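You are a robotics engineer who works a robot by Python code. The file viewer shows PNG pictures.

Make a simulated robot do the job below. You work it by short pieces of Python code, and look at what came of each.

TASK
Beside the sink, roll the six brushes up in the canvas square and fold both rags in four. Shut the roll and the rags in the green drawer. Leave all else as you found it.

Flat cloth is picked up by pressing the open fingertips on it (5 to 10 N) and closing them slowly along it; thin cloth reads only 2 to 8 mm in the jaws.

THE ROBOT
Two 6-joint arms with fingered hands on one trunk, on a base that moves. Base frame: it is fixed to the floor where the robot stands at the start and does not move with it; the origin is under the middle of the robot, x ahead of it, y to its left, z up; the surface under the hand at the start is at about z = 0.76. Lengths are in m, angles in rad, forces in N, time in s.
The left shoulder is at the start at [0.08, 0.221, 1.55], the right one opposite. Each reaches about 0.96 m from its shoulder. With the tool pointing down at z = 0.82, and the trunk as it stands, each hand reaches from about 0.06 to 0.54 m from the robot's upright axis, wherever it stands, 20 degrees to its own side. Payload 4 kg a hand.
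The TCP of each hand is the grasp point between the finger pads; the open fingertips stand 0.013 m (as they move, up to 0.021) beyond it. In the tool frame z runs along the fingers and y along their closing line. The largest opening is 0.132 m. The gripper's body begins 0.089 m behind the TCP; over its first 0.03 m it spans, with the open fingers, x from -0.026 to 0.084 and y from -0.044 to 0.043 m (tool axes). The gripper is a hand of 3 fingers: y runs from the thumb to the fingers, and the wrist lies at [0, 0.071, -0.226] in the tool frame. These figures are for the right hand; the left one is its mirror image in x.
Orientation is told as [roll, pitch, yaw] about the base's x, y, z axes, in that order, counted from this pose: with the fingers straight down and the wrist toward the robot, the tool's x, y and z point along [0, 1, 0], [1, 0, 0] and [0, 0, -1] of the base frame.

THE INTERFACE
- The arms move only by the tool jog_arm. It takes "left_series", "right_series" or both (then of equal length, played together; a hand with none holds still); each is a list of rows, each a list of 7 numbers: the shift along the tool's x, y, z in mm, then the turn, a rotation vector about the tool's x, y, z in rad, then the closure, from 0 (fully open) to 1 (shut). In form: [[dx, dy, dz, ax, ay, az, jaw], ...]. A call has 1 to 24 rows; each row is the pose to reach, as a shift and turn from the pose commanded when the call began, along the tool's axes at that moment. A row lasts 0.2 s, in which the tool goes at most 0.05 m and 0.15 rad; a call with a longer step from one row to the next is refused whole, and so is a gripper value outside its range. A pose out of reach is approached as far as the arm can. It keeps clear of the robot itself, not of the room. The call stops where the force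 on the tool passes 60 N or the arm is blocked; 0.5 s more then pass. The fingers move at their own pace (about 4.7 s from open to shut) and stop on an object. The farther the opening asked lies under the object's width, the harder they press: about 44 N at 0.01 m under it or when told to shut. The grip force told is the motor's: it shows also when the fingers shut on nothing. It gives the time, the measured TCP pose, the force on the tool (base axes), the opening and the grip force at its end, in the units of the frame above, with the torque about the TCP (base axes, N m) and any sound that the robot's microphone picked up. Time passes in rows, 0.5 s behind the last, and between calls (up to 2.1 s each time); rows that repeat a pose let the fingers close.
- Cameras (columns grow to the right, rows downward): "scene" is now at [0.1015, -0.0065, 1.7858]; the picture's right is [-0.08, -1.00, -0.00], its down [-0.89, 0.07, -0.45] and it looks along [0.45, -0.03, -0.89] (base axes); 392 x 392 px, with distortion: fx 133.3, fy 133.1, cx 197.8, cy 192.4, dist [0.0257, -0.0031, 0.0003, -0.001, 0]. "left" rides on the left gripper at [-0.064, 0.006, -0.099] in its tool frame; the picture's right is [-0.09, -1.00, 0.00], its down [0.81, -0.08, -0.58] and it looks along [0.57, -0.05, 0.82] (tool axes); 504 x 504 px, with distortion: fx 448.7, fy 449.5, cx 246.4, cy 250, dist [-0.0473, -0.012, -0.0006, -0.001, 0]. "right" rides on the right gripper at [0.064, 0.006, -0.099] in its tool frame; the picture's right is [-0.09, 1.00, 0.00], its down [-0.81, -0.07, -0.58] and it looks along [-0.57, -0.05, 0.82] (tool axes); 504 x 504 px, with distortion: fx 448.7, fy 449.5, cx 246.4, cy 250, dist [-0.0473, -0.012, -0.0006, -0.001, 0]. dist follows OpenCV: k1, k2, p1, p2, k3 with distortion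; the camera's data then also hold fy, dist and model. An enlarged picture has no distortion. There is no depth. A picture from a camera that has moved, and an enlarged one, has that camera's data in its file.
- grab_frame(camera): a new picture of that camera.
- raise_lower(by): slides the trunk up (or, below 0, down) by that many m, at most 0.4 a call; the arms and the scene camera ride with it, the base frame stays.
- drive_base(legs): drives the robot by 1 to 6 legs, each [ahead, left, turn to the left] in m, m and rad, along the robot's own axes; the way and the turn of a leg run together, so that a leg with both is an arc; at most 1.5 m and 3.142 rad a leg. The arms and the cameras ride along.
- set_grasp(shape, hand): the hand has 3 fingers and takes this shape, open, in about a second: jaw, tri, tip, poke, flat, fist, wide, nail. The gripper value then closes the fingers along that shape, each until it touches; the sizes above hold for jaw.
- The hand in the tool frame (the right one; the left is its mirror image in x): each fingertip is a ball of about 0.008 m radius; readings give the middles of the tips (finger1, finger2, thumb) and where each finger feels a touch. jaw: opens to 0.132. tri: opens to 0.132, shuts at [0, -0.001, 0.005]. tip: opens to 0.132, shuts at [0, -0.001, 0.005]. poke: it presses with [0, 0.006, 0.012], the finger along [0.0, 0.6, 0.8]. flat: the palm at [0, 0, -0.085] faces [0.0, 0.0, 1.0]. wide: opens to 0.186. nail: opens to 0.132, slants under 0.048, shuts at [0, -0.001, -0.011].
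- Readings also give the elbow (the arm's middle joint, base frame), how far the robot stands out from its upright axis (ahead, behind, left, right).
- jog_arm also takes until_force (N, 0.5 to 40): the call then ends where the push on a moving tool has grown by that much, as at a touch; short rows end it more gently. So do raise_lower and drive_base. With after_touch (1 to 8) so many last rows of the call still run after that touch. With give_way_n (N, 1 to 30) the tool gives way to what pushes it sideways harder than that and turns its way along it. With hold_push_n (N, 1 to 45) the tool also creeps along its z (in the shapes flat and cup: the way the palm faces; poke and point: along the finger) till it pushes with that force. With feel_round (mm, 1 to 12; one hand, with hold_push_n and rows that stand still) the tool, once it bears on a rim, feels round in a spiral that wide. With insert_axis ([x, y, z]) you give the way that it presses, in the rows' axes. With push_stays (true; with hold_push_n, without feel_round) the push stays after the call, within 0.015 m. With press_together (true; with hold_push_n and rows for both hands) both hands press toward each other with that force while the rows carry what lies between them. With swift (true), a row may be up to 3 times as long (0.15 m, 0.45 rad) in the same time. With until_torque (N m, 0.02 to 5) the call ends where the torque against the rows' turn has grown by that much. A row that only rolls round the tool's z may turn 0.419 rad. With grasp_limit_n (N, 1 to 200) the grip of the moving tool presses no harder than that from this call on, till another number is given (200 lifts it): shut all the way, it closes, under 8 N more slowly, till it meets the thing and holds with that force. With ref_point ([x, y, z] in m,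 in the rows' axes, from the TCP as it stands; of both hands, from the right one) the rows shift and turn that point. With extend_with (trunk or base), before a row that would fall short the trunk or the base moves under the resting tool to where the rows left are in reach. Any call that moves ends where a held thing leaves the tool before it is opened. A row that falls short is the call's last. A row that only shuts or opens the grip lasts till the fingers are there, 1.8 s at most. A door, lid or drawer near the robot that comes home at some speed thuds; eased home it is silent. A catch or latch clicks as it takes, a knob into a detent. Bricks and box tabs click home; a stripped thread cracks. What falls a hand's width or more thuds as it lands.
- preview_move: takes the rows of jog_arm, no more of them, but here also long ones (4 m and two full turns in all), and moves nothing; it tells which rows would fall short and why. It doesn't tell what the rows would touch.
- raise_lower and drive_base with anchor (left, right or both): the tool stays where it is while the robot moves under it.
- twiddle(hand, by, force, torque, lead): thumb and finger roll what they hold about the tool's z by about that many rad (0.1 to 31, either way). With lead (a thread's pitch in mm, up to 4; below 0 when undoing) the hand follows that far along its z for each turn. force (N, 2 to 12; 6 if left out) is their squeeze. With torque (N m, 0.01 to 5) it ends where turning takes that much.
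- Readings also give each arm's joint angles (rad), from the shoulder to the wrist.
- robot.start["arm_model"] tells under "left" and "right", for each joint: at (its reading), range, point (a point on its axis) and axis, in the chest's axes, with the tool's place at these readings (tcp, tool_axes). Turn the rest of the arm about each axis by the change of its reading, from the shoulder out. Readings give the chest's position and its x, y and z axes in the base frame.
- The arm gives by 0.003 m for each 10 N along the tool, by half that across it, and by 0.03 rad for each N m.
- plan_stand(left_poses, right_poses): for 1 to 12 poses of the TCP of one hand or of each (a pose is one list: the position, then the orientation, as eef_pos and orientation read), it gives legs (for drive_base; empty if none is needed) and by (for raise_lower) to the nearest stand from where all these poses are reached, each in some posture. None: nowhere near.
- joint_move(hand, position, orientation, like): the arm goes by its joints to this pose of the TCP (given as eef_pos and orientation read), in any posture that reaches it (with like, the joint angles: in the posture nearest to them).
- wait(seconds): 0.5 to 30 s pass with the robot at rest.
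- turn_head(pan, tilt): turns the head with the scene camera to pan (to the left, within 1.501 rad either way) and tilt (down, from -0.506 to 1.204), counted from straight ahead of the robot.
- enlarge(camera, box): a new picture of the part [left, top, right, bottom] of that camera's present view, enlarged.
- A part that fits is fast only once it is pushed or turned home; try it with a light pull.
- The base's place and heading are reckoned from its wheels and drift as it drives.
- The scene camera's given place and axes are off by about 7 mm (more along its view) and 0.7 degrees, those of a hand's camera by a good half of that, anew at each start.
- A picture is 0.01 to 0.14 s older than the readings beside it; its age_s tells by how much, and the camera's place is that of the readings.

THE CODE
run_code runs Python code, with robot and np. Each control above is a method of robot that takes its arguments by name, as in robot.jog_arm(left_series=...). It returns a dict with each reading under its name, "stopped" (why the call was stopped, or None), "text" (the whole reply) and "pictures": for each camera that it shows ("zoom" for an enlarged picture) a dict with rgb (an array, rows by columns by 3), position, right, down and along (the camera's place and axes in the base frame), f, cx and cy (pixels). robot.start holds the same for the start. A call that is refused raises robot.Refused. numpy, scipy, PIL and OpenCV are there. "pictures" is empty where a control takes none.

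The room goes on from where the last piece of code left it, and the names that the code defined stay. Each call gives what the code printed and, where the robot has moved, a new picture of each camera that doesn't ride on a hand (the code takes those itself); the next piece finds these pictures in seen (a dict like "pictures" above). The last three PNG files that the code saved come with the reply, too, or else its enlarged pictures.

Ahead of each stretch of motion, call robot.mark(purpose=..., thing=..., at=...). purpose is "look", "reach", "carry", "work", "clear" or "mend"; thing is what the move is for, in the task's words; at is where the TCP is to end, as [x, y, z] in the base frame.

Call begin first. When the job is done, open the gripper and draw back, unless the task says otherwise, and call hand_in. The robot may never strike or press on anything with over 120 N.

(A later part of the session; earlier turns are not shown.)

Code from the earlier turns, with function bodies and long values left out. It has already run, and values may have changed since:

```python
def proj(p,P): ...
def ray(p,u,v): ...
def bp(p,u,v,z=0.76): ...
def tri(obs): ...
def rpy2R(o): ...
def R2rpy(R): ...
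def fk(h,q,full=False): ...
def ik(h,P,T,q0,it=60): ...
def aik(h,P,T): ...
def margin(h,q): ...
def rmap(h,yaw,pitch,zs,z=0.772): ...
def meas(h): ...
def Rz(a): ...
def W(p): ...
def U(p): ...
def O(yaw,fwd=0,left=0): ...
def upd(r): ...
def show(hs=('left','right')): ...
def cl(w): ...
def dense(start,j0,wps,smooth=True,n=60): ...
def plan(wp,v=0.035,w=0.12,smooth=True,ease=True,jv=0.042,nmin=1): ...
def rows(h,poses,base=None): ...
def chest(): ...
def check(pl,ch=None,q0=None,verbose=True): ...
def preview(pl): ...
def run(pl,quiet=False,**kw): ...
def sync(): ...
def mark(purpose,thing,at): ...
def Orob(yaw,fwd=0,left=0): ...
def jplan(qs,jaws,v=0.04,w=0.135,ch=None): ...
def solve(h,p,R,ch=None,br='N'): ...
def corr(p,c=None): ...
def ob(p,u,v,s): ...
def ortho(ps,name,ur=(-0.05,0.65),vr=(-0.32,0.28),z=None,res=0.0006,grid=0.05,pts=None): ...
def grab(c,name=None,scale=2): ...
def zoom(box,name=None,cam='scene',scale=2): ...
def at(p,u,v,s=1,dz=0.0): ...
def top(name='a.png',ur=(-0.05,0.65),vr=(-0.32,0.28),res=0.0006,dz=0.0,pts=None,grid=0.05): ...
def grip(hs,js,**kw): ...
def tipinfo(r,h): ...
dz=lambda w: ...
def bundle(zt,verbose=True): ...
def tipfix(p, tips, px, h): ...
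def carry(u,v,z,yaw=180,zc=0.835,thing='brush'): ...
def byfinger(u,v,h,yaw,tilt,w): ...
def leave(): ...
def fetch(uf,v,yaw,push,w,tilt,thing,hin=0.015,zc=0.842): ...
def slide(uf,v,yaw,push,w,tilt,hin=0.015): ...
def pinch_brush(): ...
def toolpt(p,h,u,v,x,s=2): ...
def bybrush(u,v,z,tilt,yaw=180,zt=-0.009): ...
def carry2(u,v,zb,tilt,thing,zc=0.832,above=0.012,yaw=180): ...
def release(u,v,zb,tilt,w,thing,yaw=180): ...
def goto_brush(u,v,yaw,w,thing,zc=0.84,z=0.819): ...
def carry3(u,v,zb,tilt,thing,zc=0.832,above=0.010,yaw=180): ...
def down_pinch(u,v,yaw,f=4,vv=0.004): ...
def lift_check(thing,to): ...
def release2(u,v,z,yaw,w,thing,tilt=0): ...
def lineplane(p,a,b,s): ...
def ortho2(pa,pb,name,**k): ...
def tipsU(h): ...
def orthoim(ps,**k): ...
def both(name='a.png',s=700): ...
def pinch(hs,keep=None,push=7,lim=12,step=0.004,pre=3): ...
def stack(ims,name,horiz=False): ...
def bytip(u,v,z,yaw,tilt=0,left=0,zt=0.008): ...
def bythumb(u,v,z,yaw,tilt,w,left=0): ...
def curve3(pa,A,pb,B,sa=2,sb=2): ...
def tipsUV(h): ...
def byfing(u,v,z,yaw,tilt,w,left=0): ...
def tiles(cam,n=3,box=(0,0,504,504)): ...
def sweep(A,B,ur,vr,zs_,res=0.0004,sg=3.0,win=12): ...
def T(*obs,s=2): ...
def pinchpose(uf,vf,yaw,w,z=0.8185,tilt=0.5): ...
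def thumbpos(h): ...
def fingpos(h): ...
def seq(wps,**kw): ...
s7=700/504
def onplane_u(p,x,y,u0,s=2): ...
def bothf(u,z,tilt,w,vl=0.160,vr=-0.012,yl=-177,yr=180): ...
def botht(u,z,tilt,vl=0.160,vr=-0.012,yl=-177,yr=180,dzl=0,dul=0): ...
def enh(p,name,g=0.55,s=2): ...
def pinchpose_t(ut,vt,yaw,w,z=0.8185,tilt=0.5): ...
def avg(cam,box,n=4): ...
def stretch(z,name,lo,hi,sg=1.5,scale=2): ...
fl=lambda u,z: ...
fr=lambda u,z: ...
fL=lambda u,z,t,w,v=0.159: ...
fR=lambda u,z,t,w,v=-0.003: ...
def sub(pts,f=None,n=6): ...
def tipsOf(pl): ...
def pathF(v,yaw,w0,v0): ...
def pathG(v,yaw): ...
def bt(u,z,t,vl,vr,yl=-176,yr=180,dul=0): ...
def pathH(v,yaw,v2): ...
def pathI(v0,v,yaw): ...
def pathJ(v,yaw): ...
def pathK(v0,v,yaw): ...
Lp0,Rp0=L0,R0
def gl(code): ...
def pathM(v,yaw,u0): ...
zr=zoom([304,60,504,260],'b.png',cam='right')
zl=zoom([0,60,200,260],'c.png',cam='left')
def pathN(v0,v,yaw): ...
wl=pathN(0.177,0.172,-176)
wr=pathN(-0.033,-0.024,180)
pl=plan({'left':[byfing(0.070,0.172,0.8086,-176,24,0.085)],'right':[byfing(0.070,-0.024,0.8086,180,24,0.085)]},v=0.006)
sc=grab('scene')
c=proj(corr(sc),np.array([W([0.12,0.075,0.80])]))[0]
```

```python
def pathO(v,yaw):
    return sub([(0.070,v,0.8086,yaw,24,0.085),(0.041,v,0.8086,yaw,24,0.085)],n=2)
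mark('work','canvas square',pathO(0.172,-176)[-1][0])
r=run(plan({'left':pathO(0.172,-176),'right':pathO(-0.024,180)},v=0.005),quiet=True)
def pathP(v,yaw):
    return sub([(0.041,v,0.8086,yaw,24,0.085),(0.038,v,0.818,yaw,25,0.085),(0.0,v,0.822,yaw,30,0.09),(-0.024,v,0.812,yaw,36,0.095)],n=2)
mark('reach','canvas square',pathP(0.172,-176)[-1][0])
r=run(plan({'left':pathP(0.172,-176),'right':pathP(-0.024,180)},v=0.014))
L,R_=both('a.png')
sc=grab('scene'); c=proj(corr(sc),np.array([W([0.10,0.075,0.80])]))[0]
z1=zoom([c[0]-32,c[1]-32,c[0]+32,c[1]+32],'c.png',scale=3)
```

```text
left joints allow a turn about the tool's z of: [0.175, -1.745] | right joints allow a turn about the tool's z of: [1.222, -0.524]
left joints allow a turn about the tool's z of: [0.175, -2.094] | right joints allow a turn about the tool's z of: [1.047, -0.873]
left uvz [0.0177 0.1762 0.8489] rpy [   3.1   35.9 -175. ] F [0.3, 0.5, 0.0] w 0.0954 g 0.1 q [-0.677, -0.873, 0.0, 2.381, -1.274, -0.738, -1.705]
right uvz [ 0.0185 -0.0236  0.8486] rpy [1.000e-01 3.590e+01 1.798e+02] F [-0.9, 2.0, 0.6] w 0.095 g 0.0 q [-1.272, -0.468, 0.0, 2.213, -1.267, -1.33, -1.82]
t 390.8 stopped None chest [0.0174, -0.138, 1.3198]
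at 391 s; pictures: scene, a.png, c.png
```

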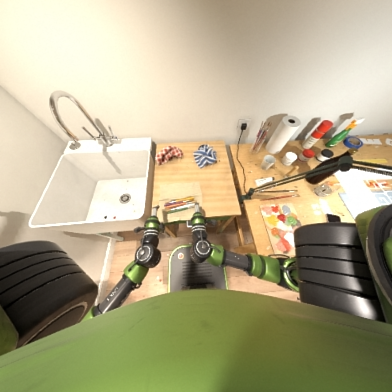

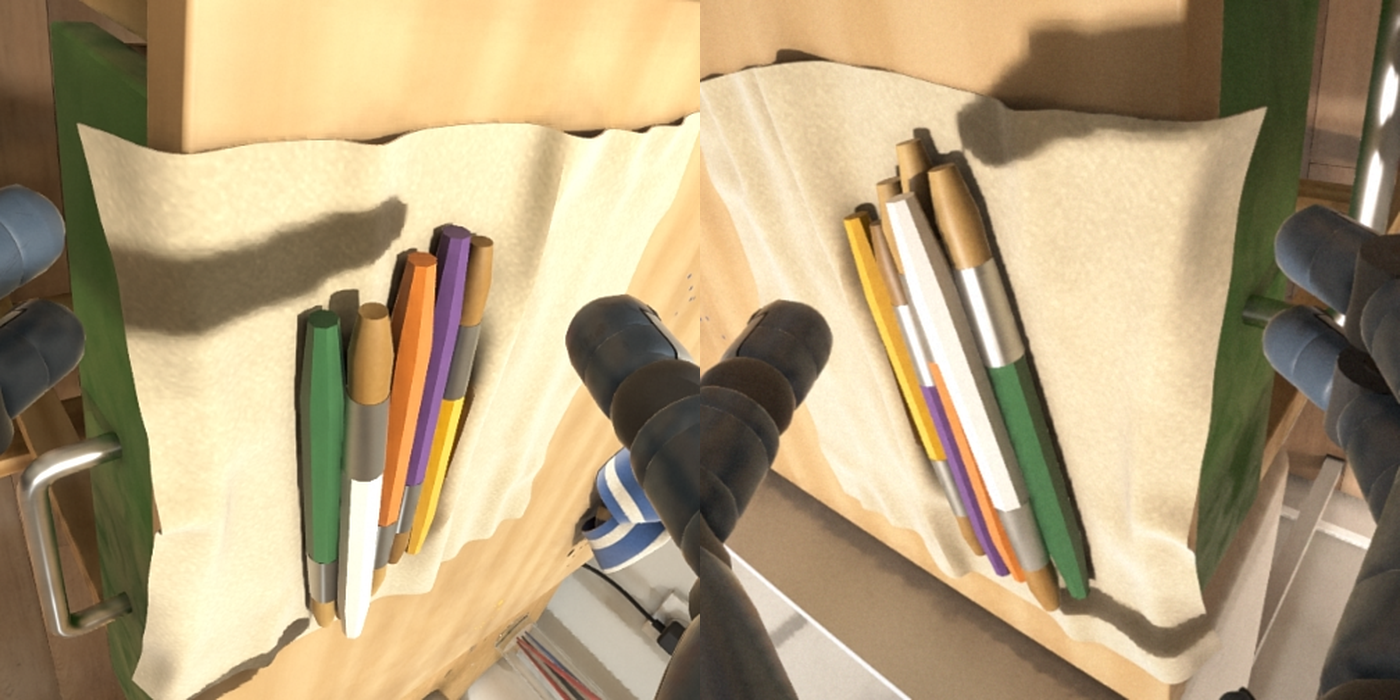

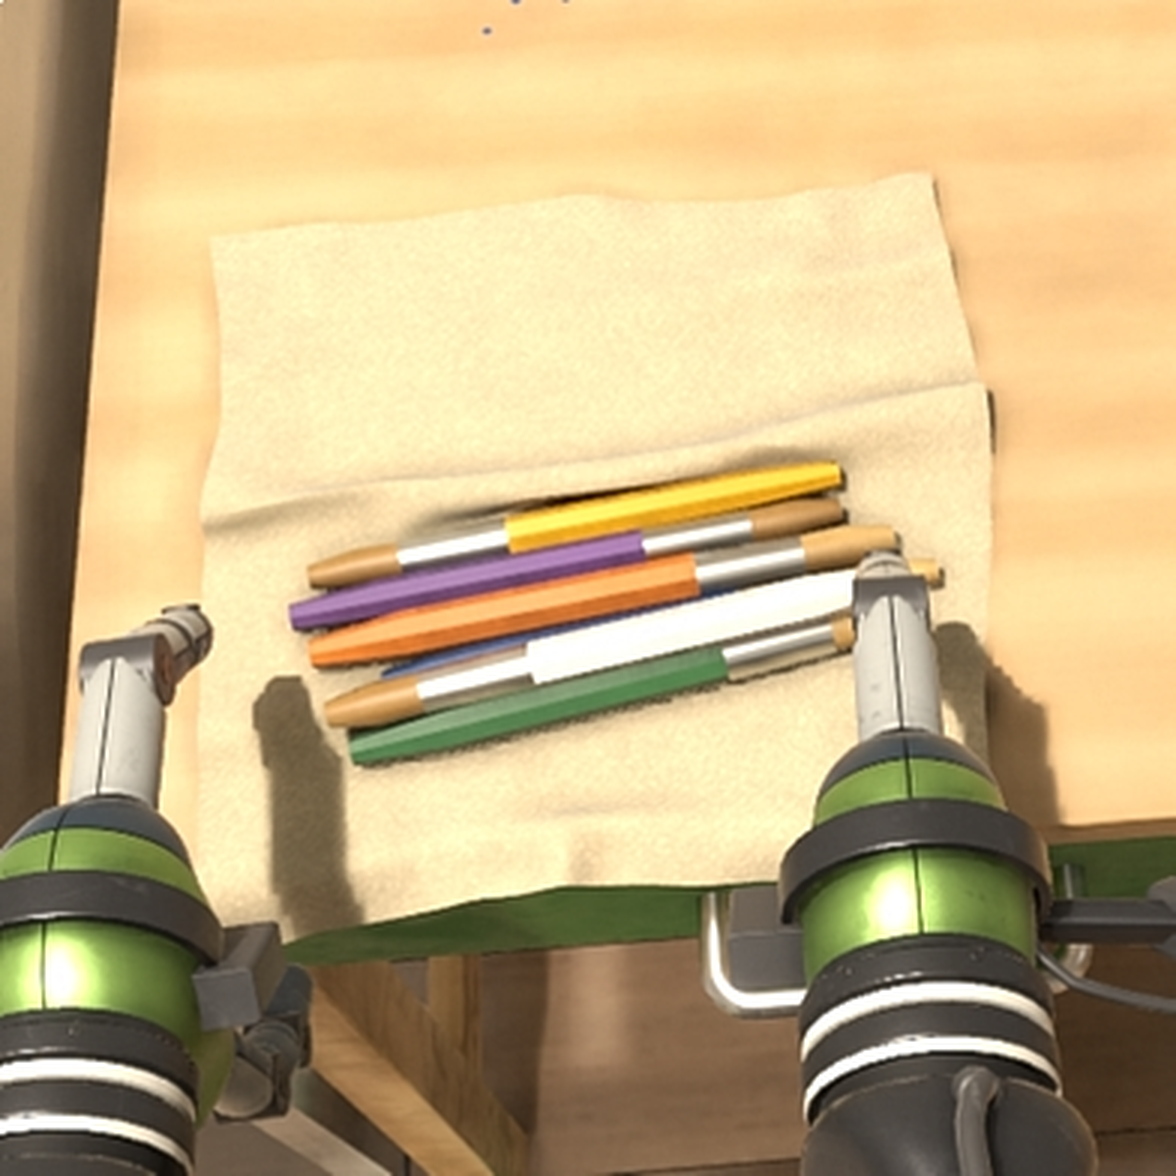

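```python
for n,P_,p in [('Lcorner',L,(78,124)),('L1',L,(103,225)),('L2',L,(122,310)),('L3',L,(140,400)),('Rcorner',R_,(568,107)),('R1',R_,(540,200)),('R2',R_,(525,290)),('R3',R_,(510,400))]:
    print(n,p,[np.round(at(P_,*p,s7,dz),4) for dz in (0,-0.006,-0.012)])
print('R corner seen by L', T((R_,568*2/s7,107*2/s7),(L,132*2/s7,677*2/s7)))
for n,p in [('green L',(355,750)),('green R',(850,635)),('yellow L',(310,575)),('yellow R',(840,475)),('purple L',(292,617)),('blue R',(940,572))]:
    print(n,np.round(at(z1,*p,3,0.008),3))
for n,p in [('farL',(212,238)),('farR',(932,175)),('farM',(590,195))]: print(n,np.round(at(z1,*p,3,0.0),3))
```

```text
Lcorner (78, 124) [array([-0.0109,  0.1983,  0.8   ]), array([-0.0091,  0.1963,  0.794 ]), array([-0.0074,  0.1944,  0.788 ])]
L1 (103, 225) [array([-0.0069,  0.1768,  0.8   ]), array([-0.0049,  0.1738,  0.794 ]), array([-0.003 ,  0.1708,  0.788 ])]
L2 (122, 310) [array([-0.0033,  0.1547,  0.8   ]), array([-0.0012,  0.1506,  0.794 ]), array([0.0009, 0.1465, 0.788 ])]
L3 (140, 400) [array([7.000e-04, 1.256e-01, 8.000e-01]), array([0.003, 0.12 , 0.794]), array([0.0053, 0.1145, 0.788 ])]
Rcorner (568, 107) [array([-0.0077, -0.0571,  0.8   ]), array([-0.0057, -0.0554,  0.794 ]), array([-0.0037, -0.0537,  0.788 ])]
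R1 (540, 200) [array([-0.0032, -0.0361,  0.8   ]), array([-0.001 , -0.0335,  0.794 ]), array([ 0.0011, -0.0308,  0.788 ])]
R2 (525, 290) [array([-0.0012, -0.0119,  0.8   ]), array([ 0.0011, -0.0082,  0.794 ]), array([ 0.0033, -0.0045,  0.788 ])]
R3 (510, 400) [array([7.00e-04, 2.48e-02, 8.00e-01]), array([0.0031, 0.0302, 0.794 ]), array([0.0054, 0.0356, 0.788 ])]
R corner seen by L (array([-6.00e-04, -5.20e-02,  7.82e-01]), [[-3.5, 0.0], [-1.9, 0.3]])
green L [0.051 0.148 0.808]
green R [ 0.077 -0.009  0.808]
yellow L [0.112 0.164 0.808]
yellow R [ 0.134 -0.01   0.808]
purple L [0.098 0.169 0.808]
blue R [ 0.097 -0.04   0.808]
farL [0.246 0.203 0.8  ]
farR [ 0.252 -0.051  0.8  ]
farM [0.253 0.071 0.8  ]
at 391 s; pictures: none, as the robot has not moved
```

```python
zr=zoom([330,50,470,330],'a.png',cam='right'); zl=zoom([40,380,164,504],'b.png',cam='left'); zr3=zoom([310,370,434,494],'c.png',cam='right')
Rl=[(568,107),(553,150),(540,200),(530,250),(525,290),(517,340),(510,400),(500,470),(488,545),(497,565),(505,612),(517,640),(515,660)]
Ll=[(78,124),(90,170),(103,225),(115,270),(122,310),(127,350),(140,400),(150,450),(155,530),(148,580),(145,630),(132,677)]
curve3(z1,[(700,886),(620,885),(560,886),(480,902),(380,922),(300,937)],R_,Rl,sa=3,sb=s7)
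curve3(z1,[(700,886),(620,885),(560,886),(480,902),(380,922),(300,937)],L,Ll,sa=3,sb=s7)
```

```text
(700, 886) [([0.0014, 0.0424, 0.8008], [504.0, 445.0], np.float64(0.0))]
(620, 885) [([0.0073, 0.0682, 0.7878], [500.0, 471.0], np.float64(0.0))]
(560, 886) [([0.0086, 0.087, 0.7873], [494.0, 504.0], np.float64(0.0)), ([0.0083, 0.0869, 0.7884], [494.0, 507.0], np.float64(0.0))]
(480, 902) [([0.0038, 0.1111, 0.7935], [496.0, 563.0], np.float64(0.1))]
(380, 922) [([0.0015, 0.143, 0.788], [503.0, 603.0], np.float64(0.1))]
(300, 937) [([0.001, 0.1696, 0.7794], [510.0, 623.0], np.float64(0.0))]
(700, 886) [([0.0878, 0.0617, 0.4841], [90.0, 171.0], np.float64(0.0)), ([0.0011, 0.0423, 0.802], [147.0, 589.0], np.float64(0.0))]
(620, 885) [([0.0473, 0.0818, 0.6427], [111.0, 254.0], np.float64(0.0)), ([0.0352, 0.0775, 0.6892], [122.0, 313.0], np.float64(1.7)), ([0.035, 0.0775, 0.69], [123.0, 314.0], np.float64(1.7))]
(560, 886) [([0.0337, 0.0981, 0.6928], [116.0, 278.0], np.float64(2.9)), ([0.0335, 0.098, 0.6935], [117.0, 279.0], np.float64(2.9)), ([0.0296, 0.0963, 0.708], [120.0, 301.0], np.float64(2.6))]
(480, 902) [([0.0191, 0.1199, 0.7352], [118.0, 288.0], np.float64(1.9)), ([0.0189, 0.1198, 0.7358], [118.0, 289.0], np.float64(1.9)), ([0.0161, 0.1182, 0.7465], [122.0, 310.0], np.float64(1.6))]
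(380, 922) [([0.0053, 0.1459, 0.7729], [117.0, 281.0], np.float64(0.7)), ([0.003, 0.1442, 0.7819], [121.0, 304.0], np.float64(0.4)), ([0.0029, 0.1441, 0.7823], [121.0, 305.0], np.float64(0.4))]
(300, 937) [([-0.0052, 0.1644, 0.8028], [117.0, 281.0], np.float64(0.0)), ([-0.0053, 0.1643, 0.8032], [117.0, 282.0], np.float64(0.0)), ([-0.0054, 0.1642, 0.8035], [117.0, 283.0], np.float64(0.0))]
at 391 s; pictures: a.png, b.png, c.png
```

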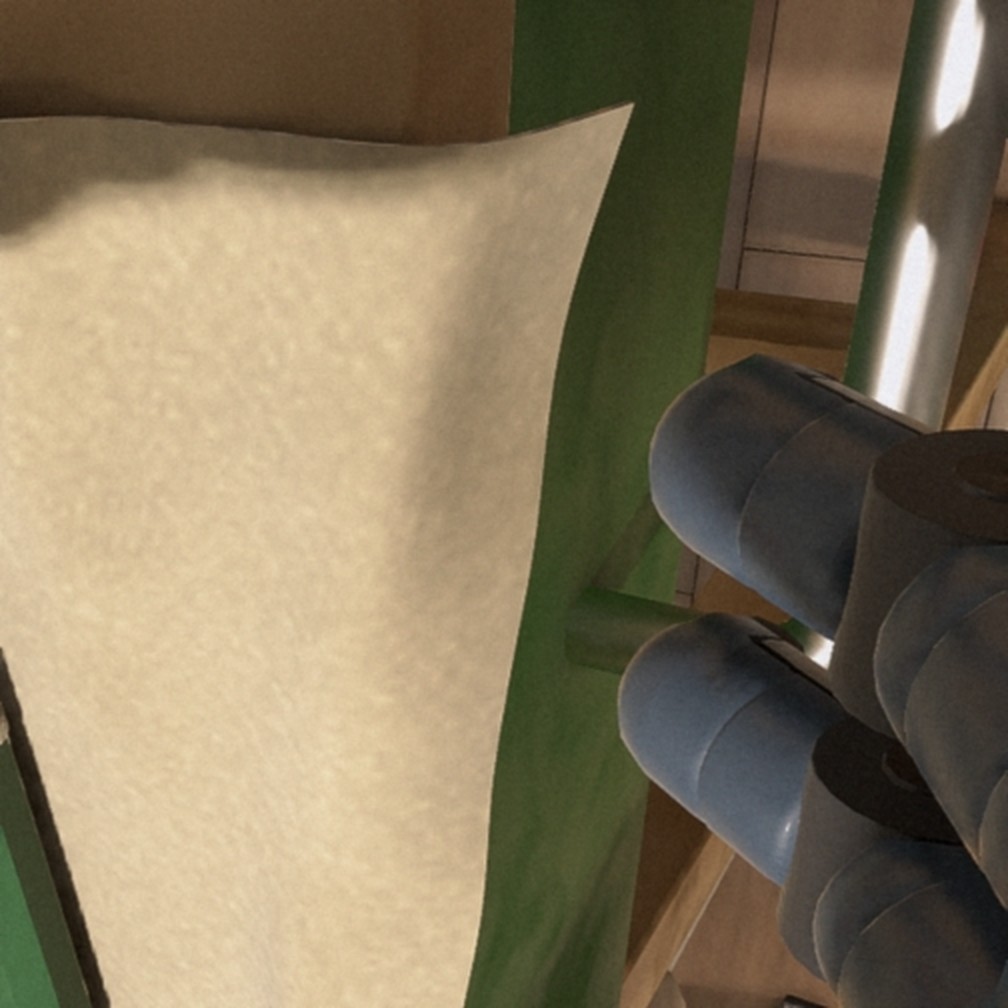

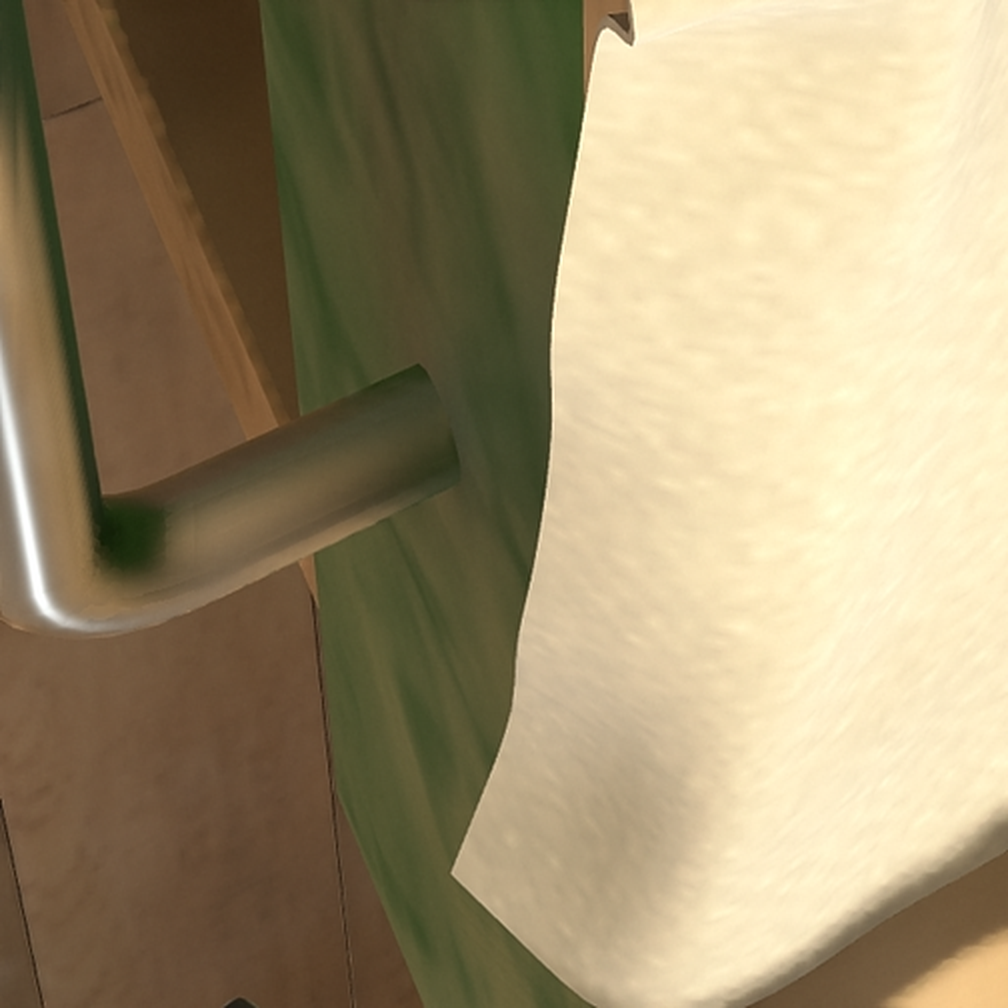

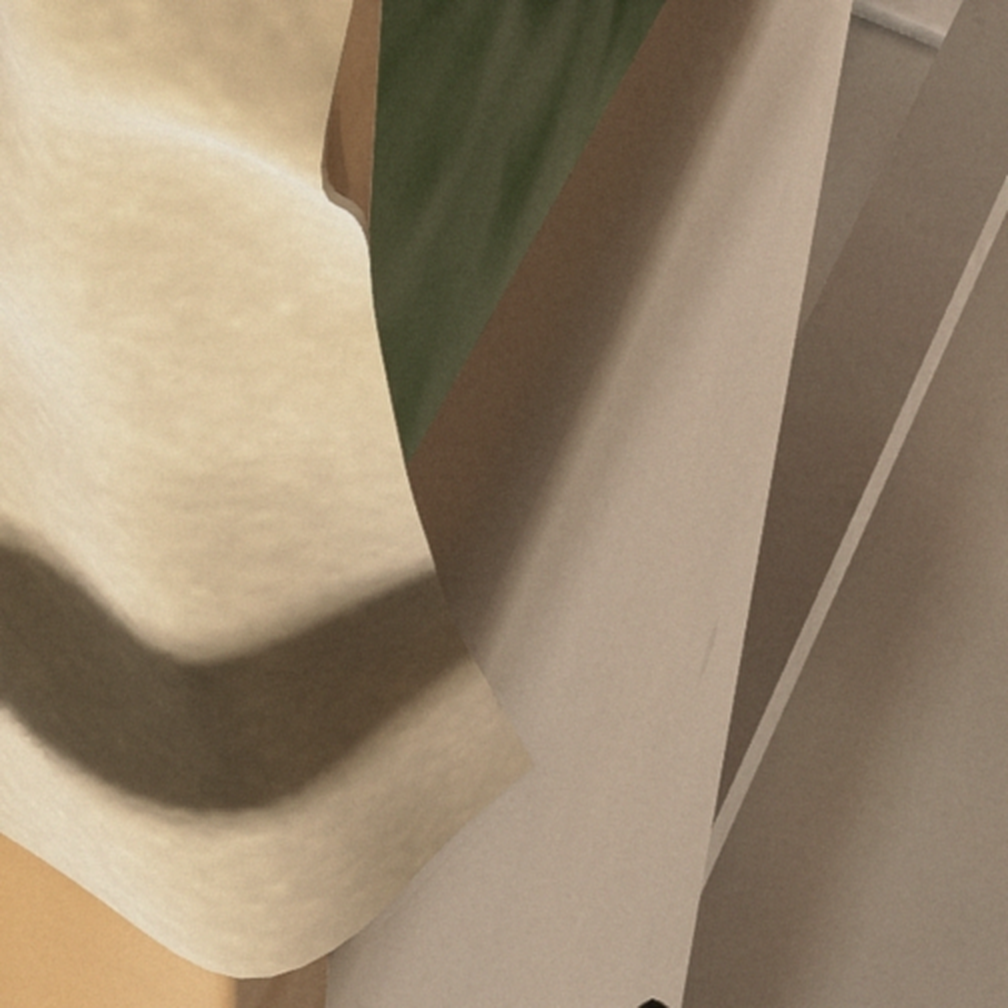

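```python
def pathQ(v0,v,yaw):
    return sub([(-0.024,v0,0.812,yaw,36,0.095),(-0.025,v,0.785,yaw,43,0.098),(-0.018,v,0.769,yaw,45,0.098),(-0.006,v,0.767,yaw,45,0.098),(0.004,v,0.768,yaw,45,0.098)],n=3)
wl=pathQ(0.172,0.176,-177); wr=pathQ(-0.024,-0.035,180)
mark('reach','canvas square',wl[-1][0])
pl=plan({'left':wl,'right':wr},v=0.013,w=0.11)
def pathR(v,yaw):
    return [byfing(u,v,z,yaw,45,w) for u,z,w in [(0.004,0.769,0.098),(0.004,0.773,0.096),(0.004,0.778,0.092),(0.003,0.783,0.088),(0.0015,0.788,0.084),(0.0,0.793,0.079),(-0.001,0.797,0.074),(-0.001,0.800,0.069)]]
pl['left']+=pathR(0.176,-177); pl['right']+=pathR(-0.035,180)
check(pl); r=run(pl)
L,R_=both('a.png')
```

```text
left 14 rows; maxerr 0.0002 bad [] maxdq 0.19 minmargin 0.22 qend [-0.74 -0.86  0.    2.24 -1.64 -0.78 -1.35] elbow zmin 1.03
right 14 rows; maxerr 0.0001 bad [] maxdq 0.10 minmargin 0.38 qend [-1.3  -0.51  0.    2.1  -1.47 -1.3  -1.62] elbow zmin 0.97
min wrist dist 0.199
left joints allow a turn about the tool's z of: [0.349, -4.014] | right joints allow a turn about the tool's z of: [1.222, -1.047]
left uvz [0.0259 0.1787 0.8333] rpy [   3.2   44.8 -175.7] F [0.1, 0.2, -0.3] w 0.0701 g 0.1 q [-0.747, -0.871, 0.0, 2.239, -1.648, -0.782, -1.333]
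right uvz [ 0.0258 -0.0343  0.8335] rpy [  0.2  45.  179.9] F [-1.3, 2.7, 0.5] w 0.0698 g 0.0 q [-1.319, -0.504, 0.0, 2.098, -1.475, -1.323, -1.62]
t 394.0 stopped None chest [0.0175, -0.1378, 1.3198]
at 394 s; pictures: scene, a.png
```

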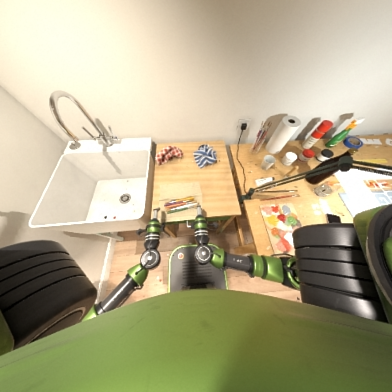

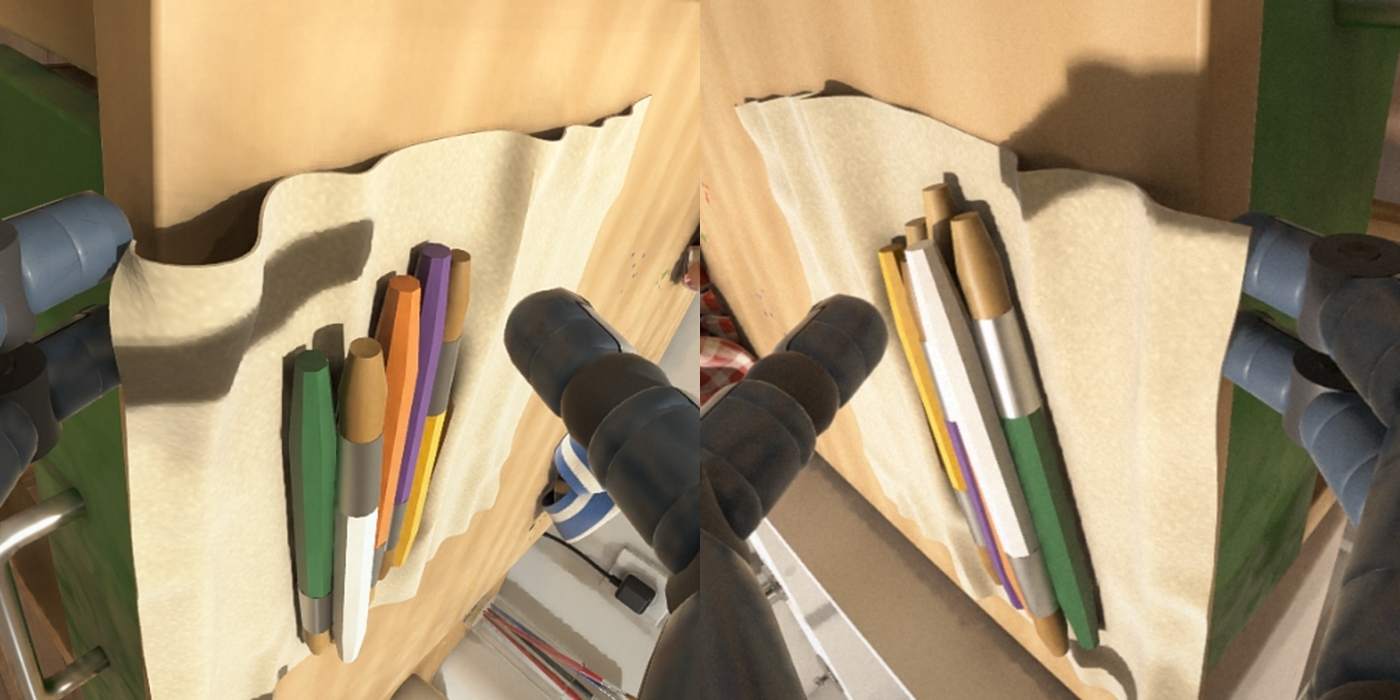

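```python
zl=zoom([20,100,240,320],'a.png',cam='left'); zr=zoom([260,90,480,310],'b.png',cam='right')
sc=grab('scene'); c=proj(corr(sc),np.array([W([0.03,0.075,0.80])]))[0]
z1=zoom([c[0]-26,c[1]-26,c[0]+26,c[1]+26],'c.png',scale=3)
for h in ('left','right'): print(h,[np.round(t,4) for t in tipsU(h)])
```

```text
left [array([-6.000e-04,  1.878e-01,  7.982e-01]), array([-0.    ,  0.1646,  0.8001]), array([0.0594, 0.1806, 0.8613])]
right [array([-0.0013, -0.0458,  0.7988]), array([-0.0009, -0.0224,  0.8002]), array([ 0.0595, -0.0346,  0.8621])]
at 394 s; pictures: a.png, b.png, c.png
```

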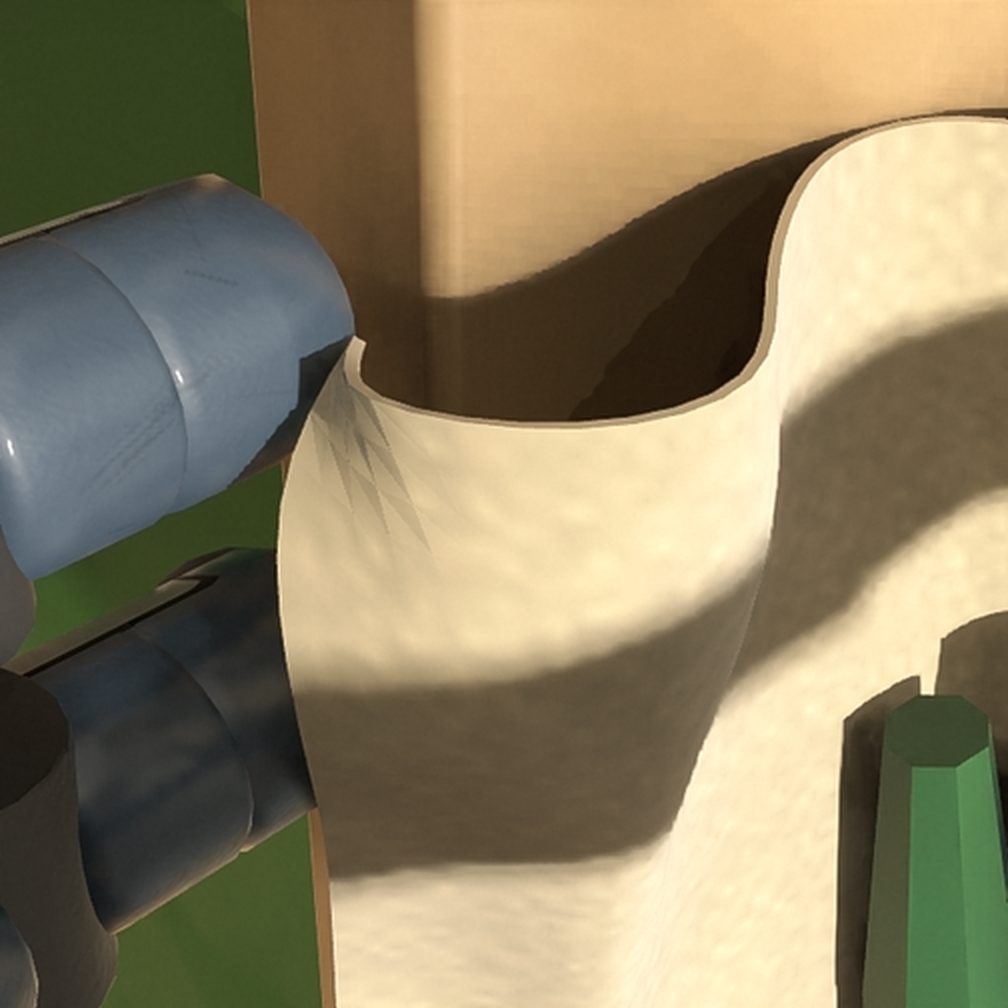

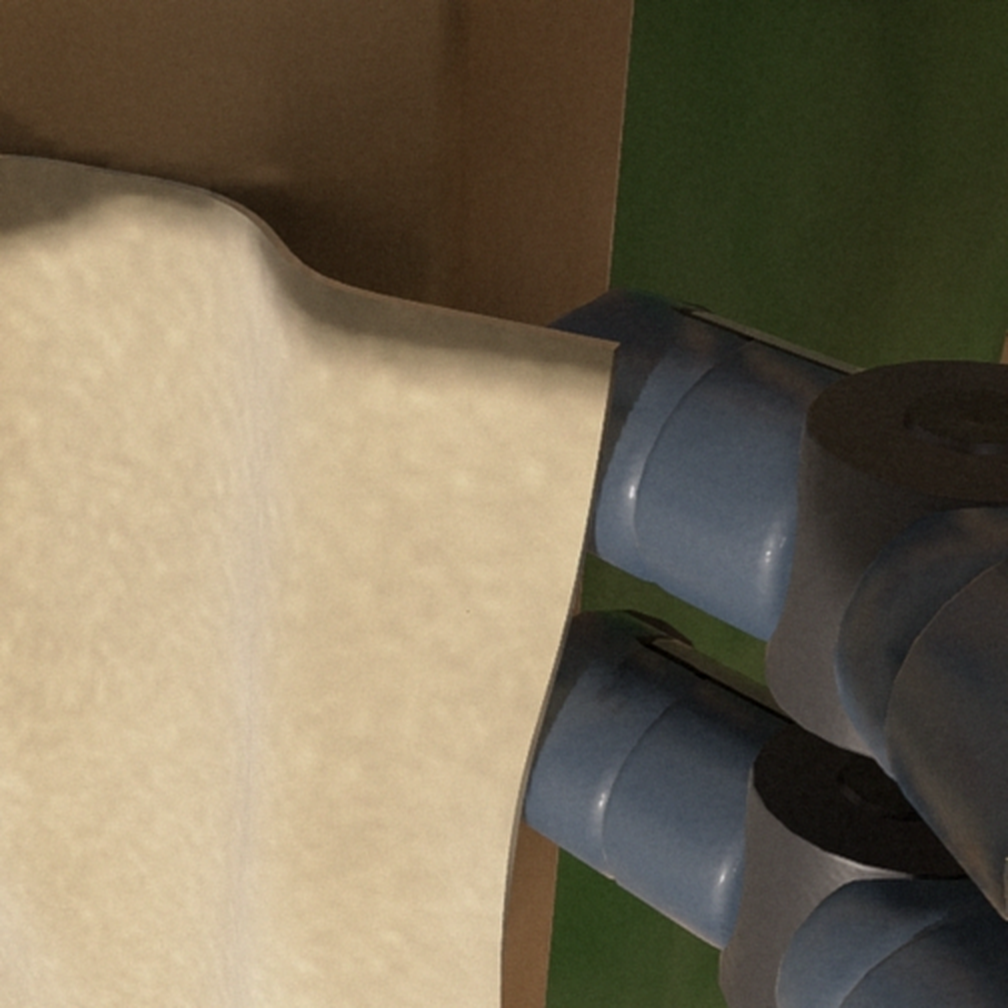

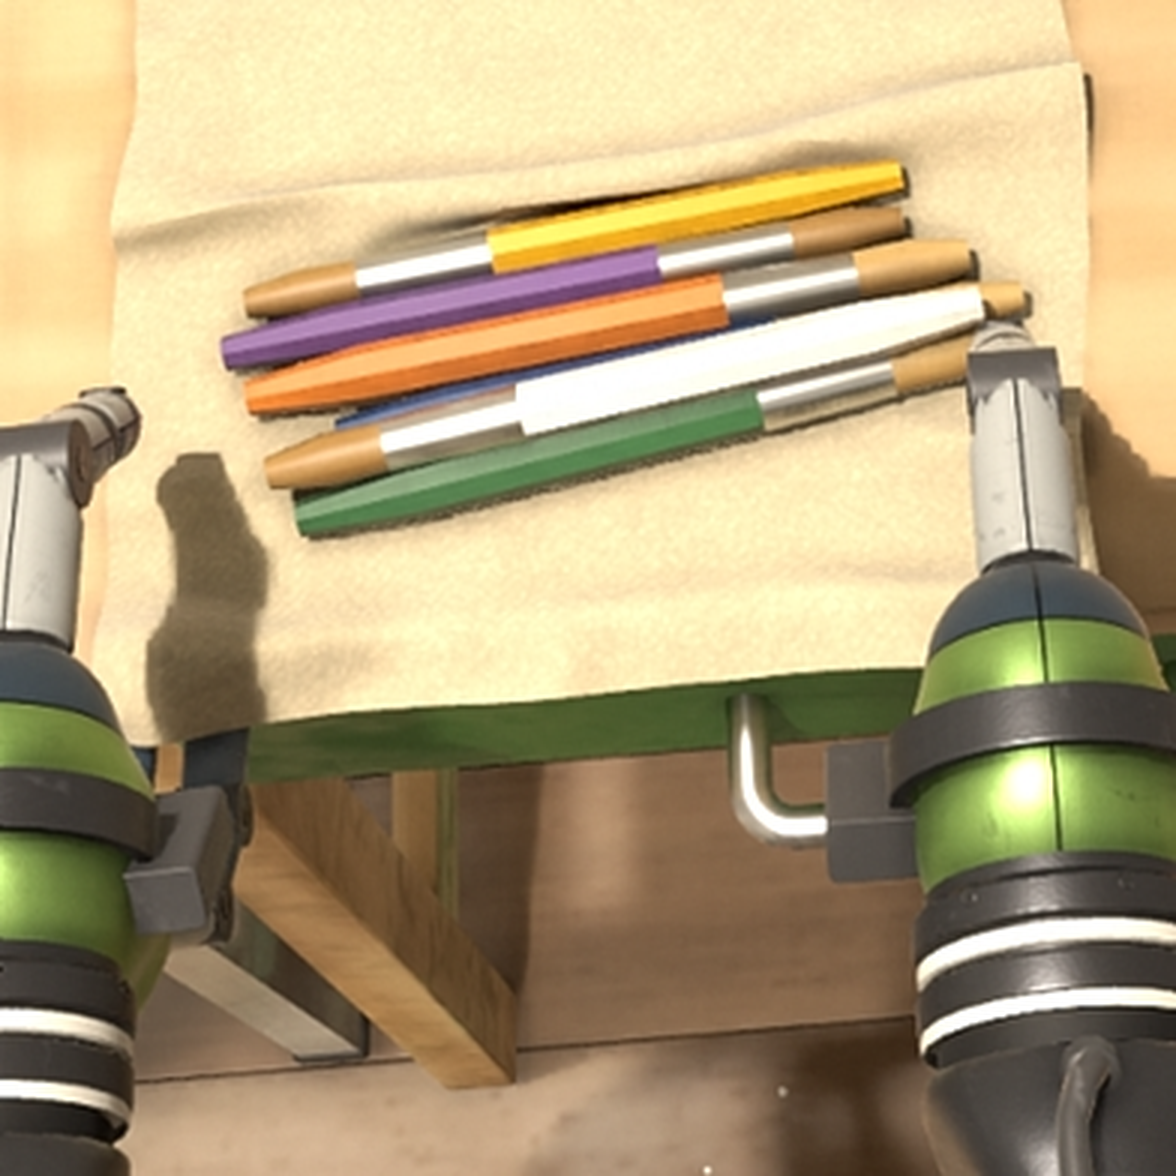

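```python
wl=sub([(-0.001,0.176,0.800,-177,45,0.069),(-0.003,0.176,0.801,-177,45,0.040),(-0.001,0.176,0.803,-177,45,0.020),(-0.001,0.176,0.803,-177,45,0.0)],n=3)
wr=sub([(-0.001,-0.035,0.800,180,45,0.069),(0.001,-0.035,0.800,180,45,0.040),(0.002,-0.035,0.802,180,45,0.020),(0.001,-0.035,0.803,180,45,0.0)],n=3)
pl=plan({'left':wl,'right':wr},v=0.007,jv=0.04,ease=False)
for h in pl: pl[h]+=[pl[h][-1]]*2
r=run(pl,grasp_limit_n=12)
L,R_=both('a.png')
```

```text
left joints allow a turn about the tool's z of: [0.349, -4.014] | right joints allow a turn about the tool's z of: [1.047, -1.047]
left uvz [0.0018 0.177  0.8127] rpy [   3.2   44.8 -175.8] F [0.7, 0.8, 0.4] w 0.0 g 12.4 q [-1.096, -0.887, 0.0, 2.178, -1.604, -1.124, -1.265]
right uvz [ 0.003  -0.0343  0.812 ] rpy [  0.3  44.9 179.9] F [-2.0, 2.4, 0.8] w 0.0 g 4.6 q [-1.435, -0.51, 0.0, 2.039, -1.487, -1.433, -1.545]
t 397.8 stopped None chest [0.0175, -0.1377, 1.3198]
at 398 s; pictures: scene, a.png
```

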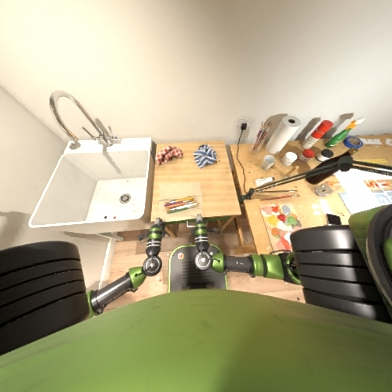

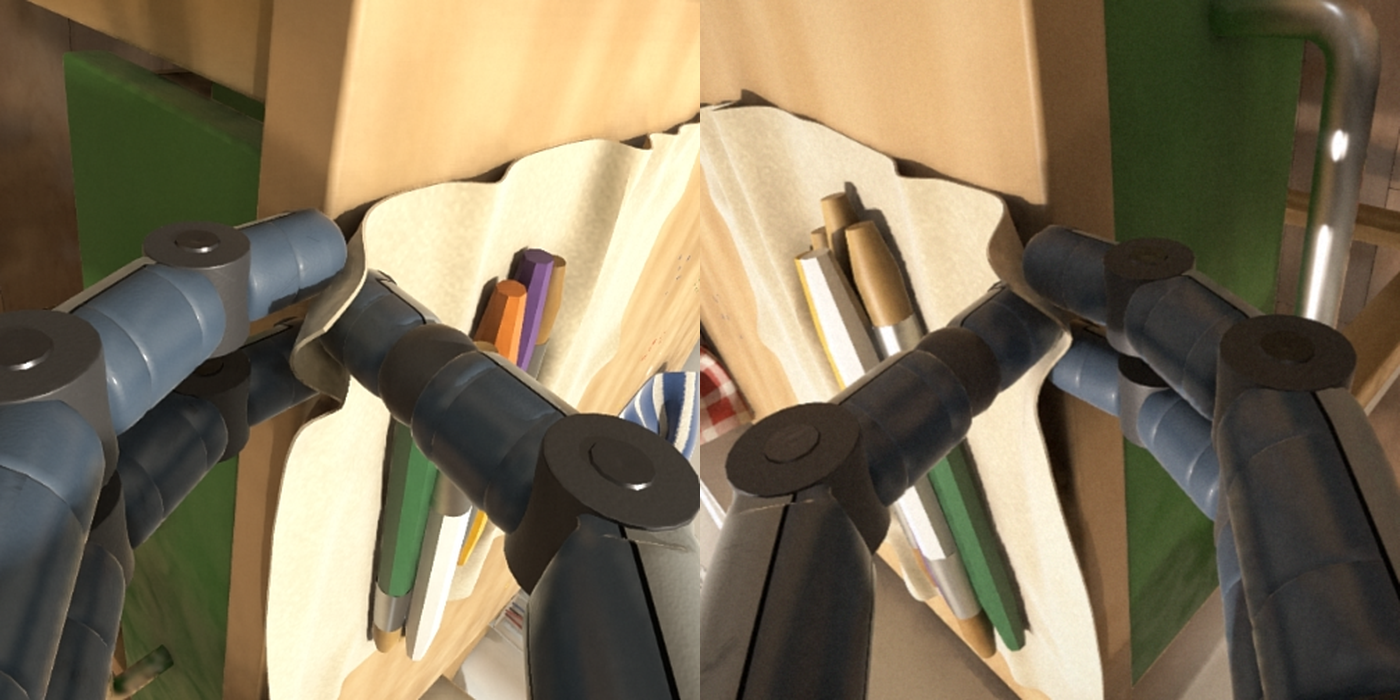

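```python
wp=[bt(0.006,0.824,43,0.177,-0.036,-176),bt(0.018,0.841,36,0.177,-0.038,-175.5),bt(0.046,0.854,24,0.177,-0.039,-175),bt(0.070,0.853,14,0.177,-0.039,-174.5)]
pl=plan({'left':[a for a,b in wp],'right':[b for a,b in wp]},v=0.008,w=0.06); res=check(pl)
mark('work','canvas square',wp[-1][0][0]); r=run(pl)
L,R_=both('a.png')
sc=grab('scene'); c=proj(corr(sc),np.array([W([0.10,0.075,0.80])]))[0]
z1=zoom([c[0]-28,c[1]-28,c[0]+28,c[1]+28],'c.png',scale=3)
```

```text
left 13 rows; maxerr 0.0001 bad [] maxdq 0.20 minmargin 0.12 qend [-0.27 -0.5   0.    2.42 -0.33 -1.04 -2.73] elbow zmin 0.97
right 13 rows; maxerr 0.0000 bad [] maxdq 0.09 minmargin 0.27 qend [-0.79 -0.29  0.    2.28 -0.63 -1.28 -2.41] elbow zmin 0.95
min wrist dist 0.208
left joints allow a turn about the tool's z of: [0.175, -1.396] | right joints allow a turn about the tool's z of: [1.047, -0.349]
left uvz [0.0703 0.1768 0.8527] rpy [   1.4   14.  -174.4] F [-0.6, 0.0, -0.4] w 0.0 g 11.9 q [-0.269, -0.511, 0.0, 2.429, -0.328, -1.026, -2.728]
right uvz [ 0.0709 -0.0384  0.8526] rpy [  0.2  13.9 179.9] F [-1.0, 1.9, 0.1] w 0.0 g 11.4 q [-0.801, -0.286, 0.0, 2.279, -0.648, -1.297, -2.396]
t 401.1 stopped None chest [0.0184, -0.1378, 1.3198]
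at 401 s; pictures: scene, a.png, c.png
```

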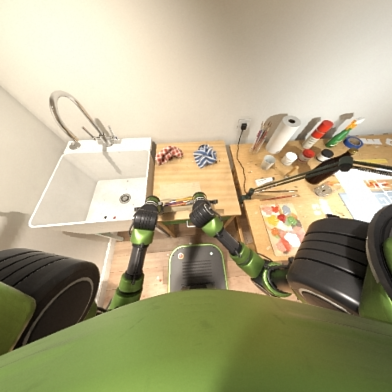

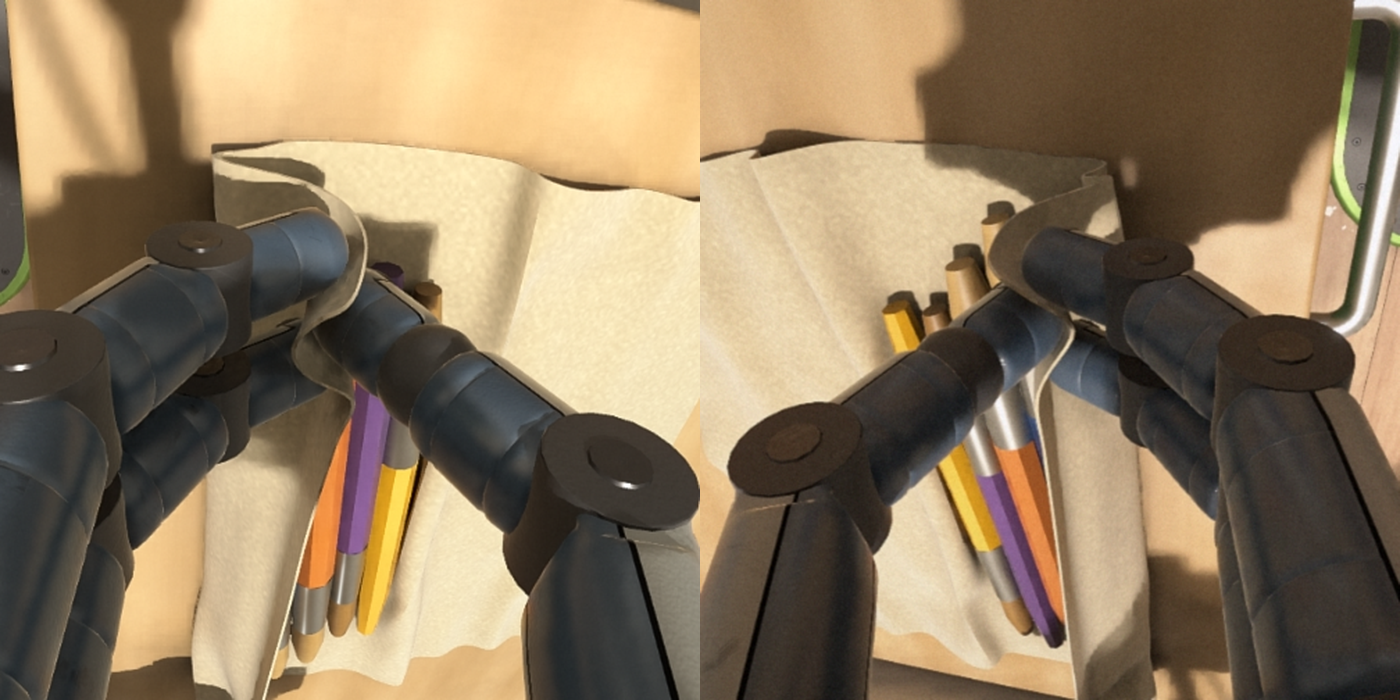

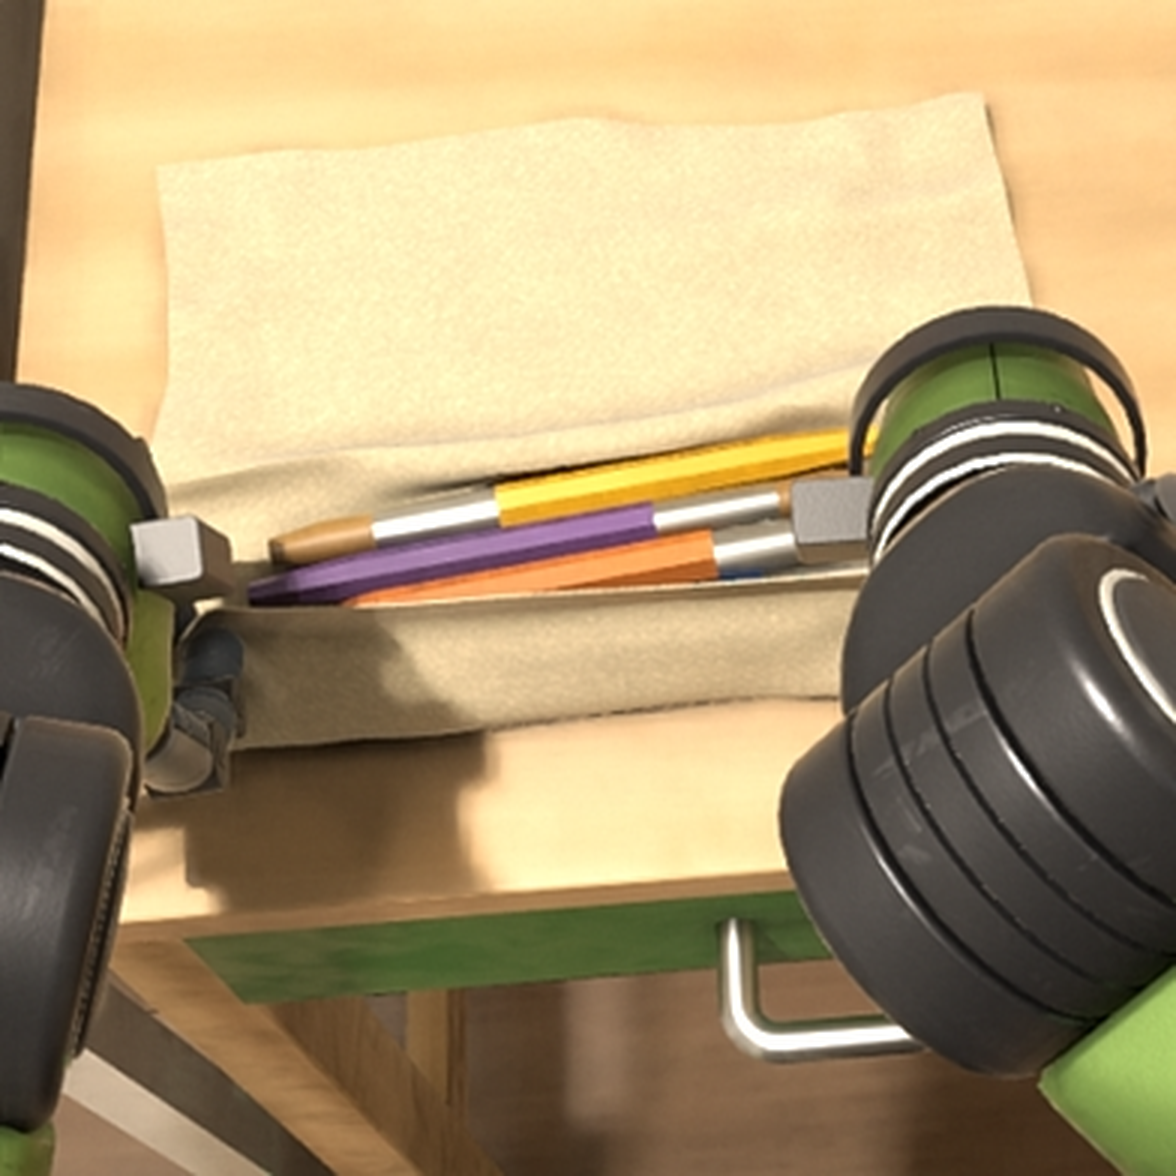

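```python
wp=[bt(0.096,0.848,3,0.177,-0.039,-174,dul=-0.004),bt(0.116,0.837,-6,0.177,-0.039,-174,dul=-0.007)]
pl=plan({'left':[a for a,b in wp],'right':[b for a,b in wp]},v=0.007,w=0.06); res=check(pl)
mark('work','canvas square',wp[-1][0][0]); r=run(pl)
L,R_=both('a.png')
sc=grab('scene'); c=proj(corr(sc),np.array([W([0.13,0.075,0.80])]))[0]
z1=zoom([c[0]-28,c[1]-28,c[0]+28,c[1]+28],'c.png',scale=3)
ortho([z1],'b.png',ur=(0.0,0.28),vr=(-0.08,0.24),z=0.815,res=0.0003,grid=0.02);
```

```text
left 9 rows; maxerr 0.0001 bad [] maxdq 0.07 minmargin 0.10 qend [-0.17 -0.15  0.    2.21 -0.16 -1.48 -2.9 ] elbow zmin 0.94
right 9 rows; maxerr 0.0001 bad [] maxdq 0.06 minmargin 0.29 qend [-0.54 -0.01  0.    2.06 -0.29 -1.53 -2.67] elbow zmin 0.94
min wrist dist 0.209
left joints allow a turn about the tool's z of: [0.0, -1.047] | right joints allow a turn about the tool's z of: [0.873, -0.349]
left uvz [0.1094 0.1771 0.8372] rpy [  -0.3   -6.1 -174.1] F [-1.3, -1.0, -0.3] w 0.0 g 11.4 q [-0.161, -0.162, 0.0, 2.218, -0.154, -1.484, -2.908]
right uvz [ 0.1166 -0.0385  0.8364] rpy [-1.000e-01 -6.000e+00  1.799e+02] F [-1.0, 0.7, -0.5] w 0.0 g 12.1 q [-0.55, -0.016, 0.0, 2.066, -0.293, -1.529, -2.662]
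t 403.4 stopped None chest [0.019, -0.1377, 1.3198]
at 404 s; pictures: scene, a.png, c.png, b.png
```

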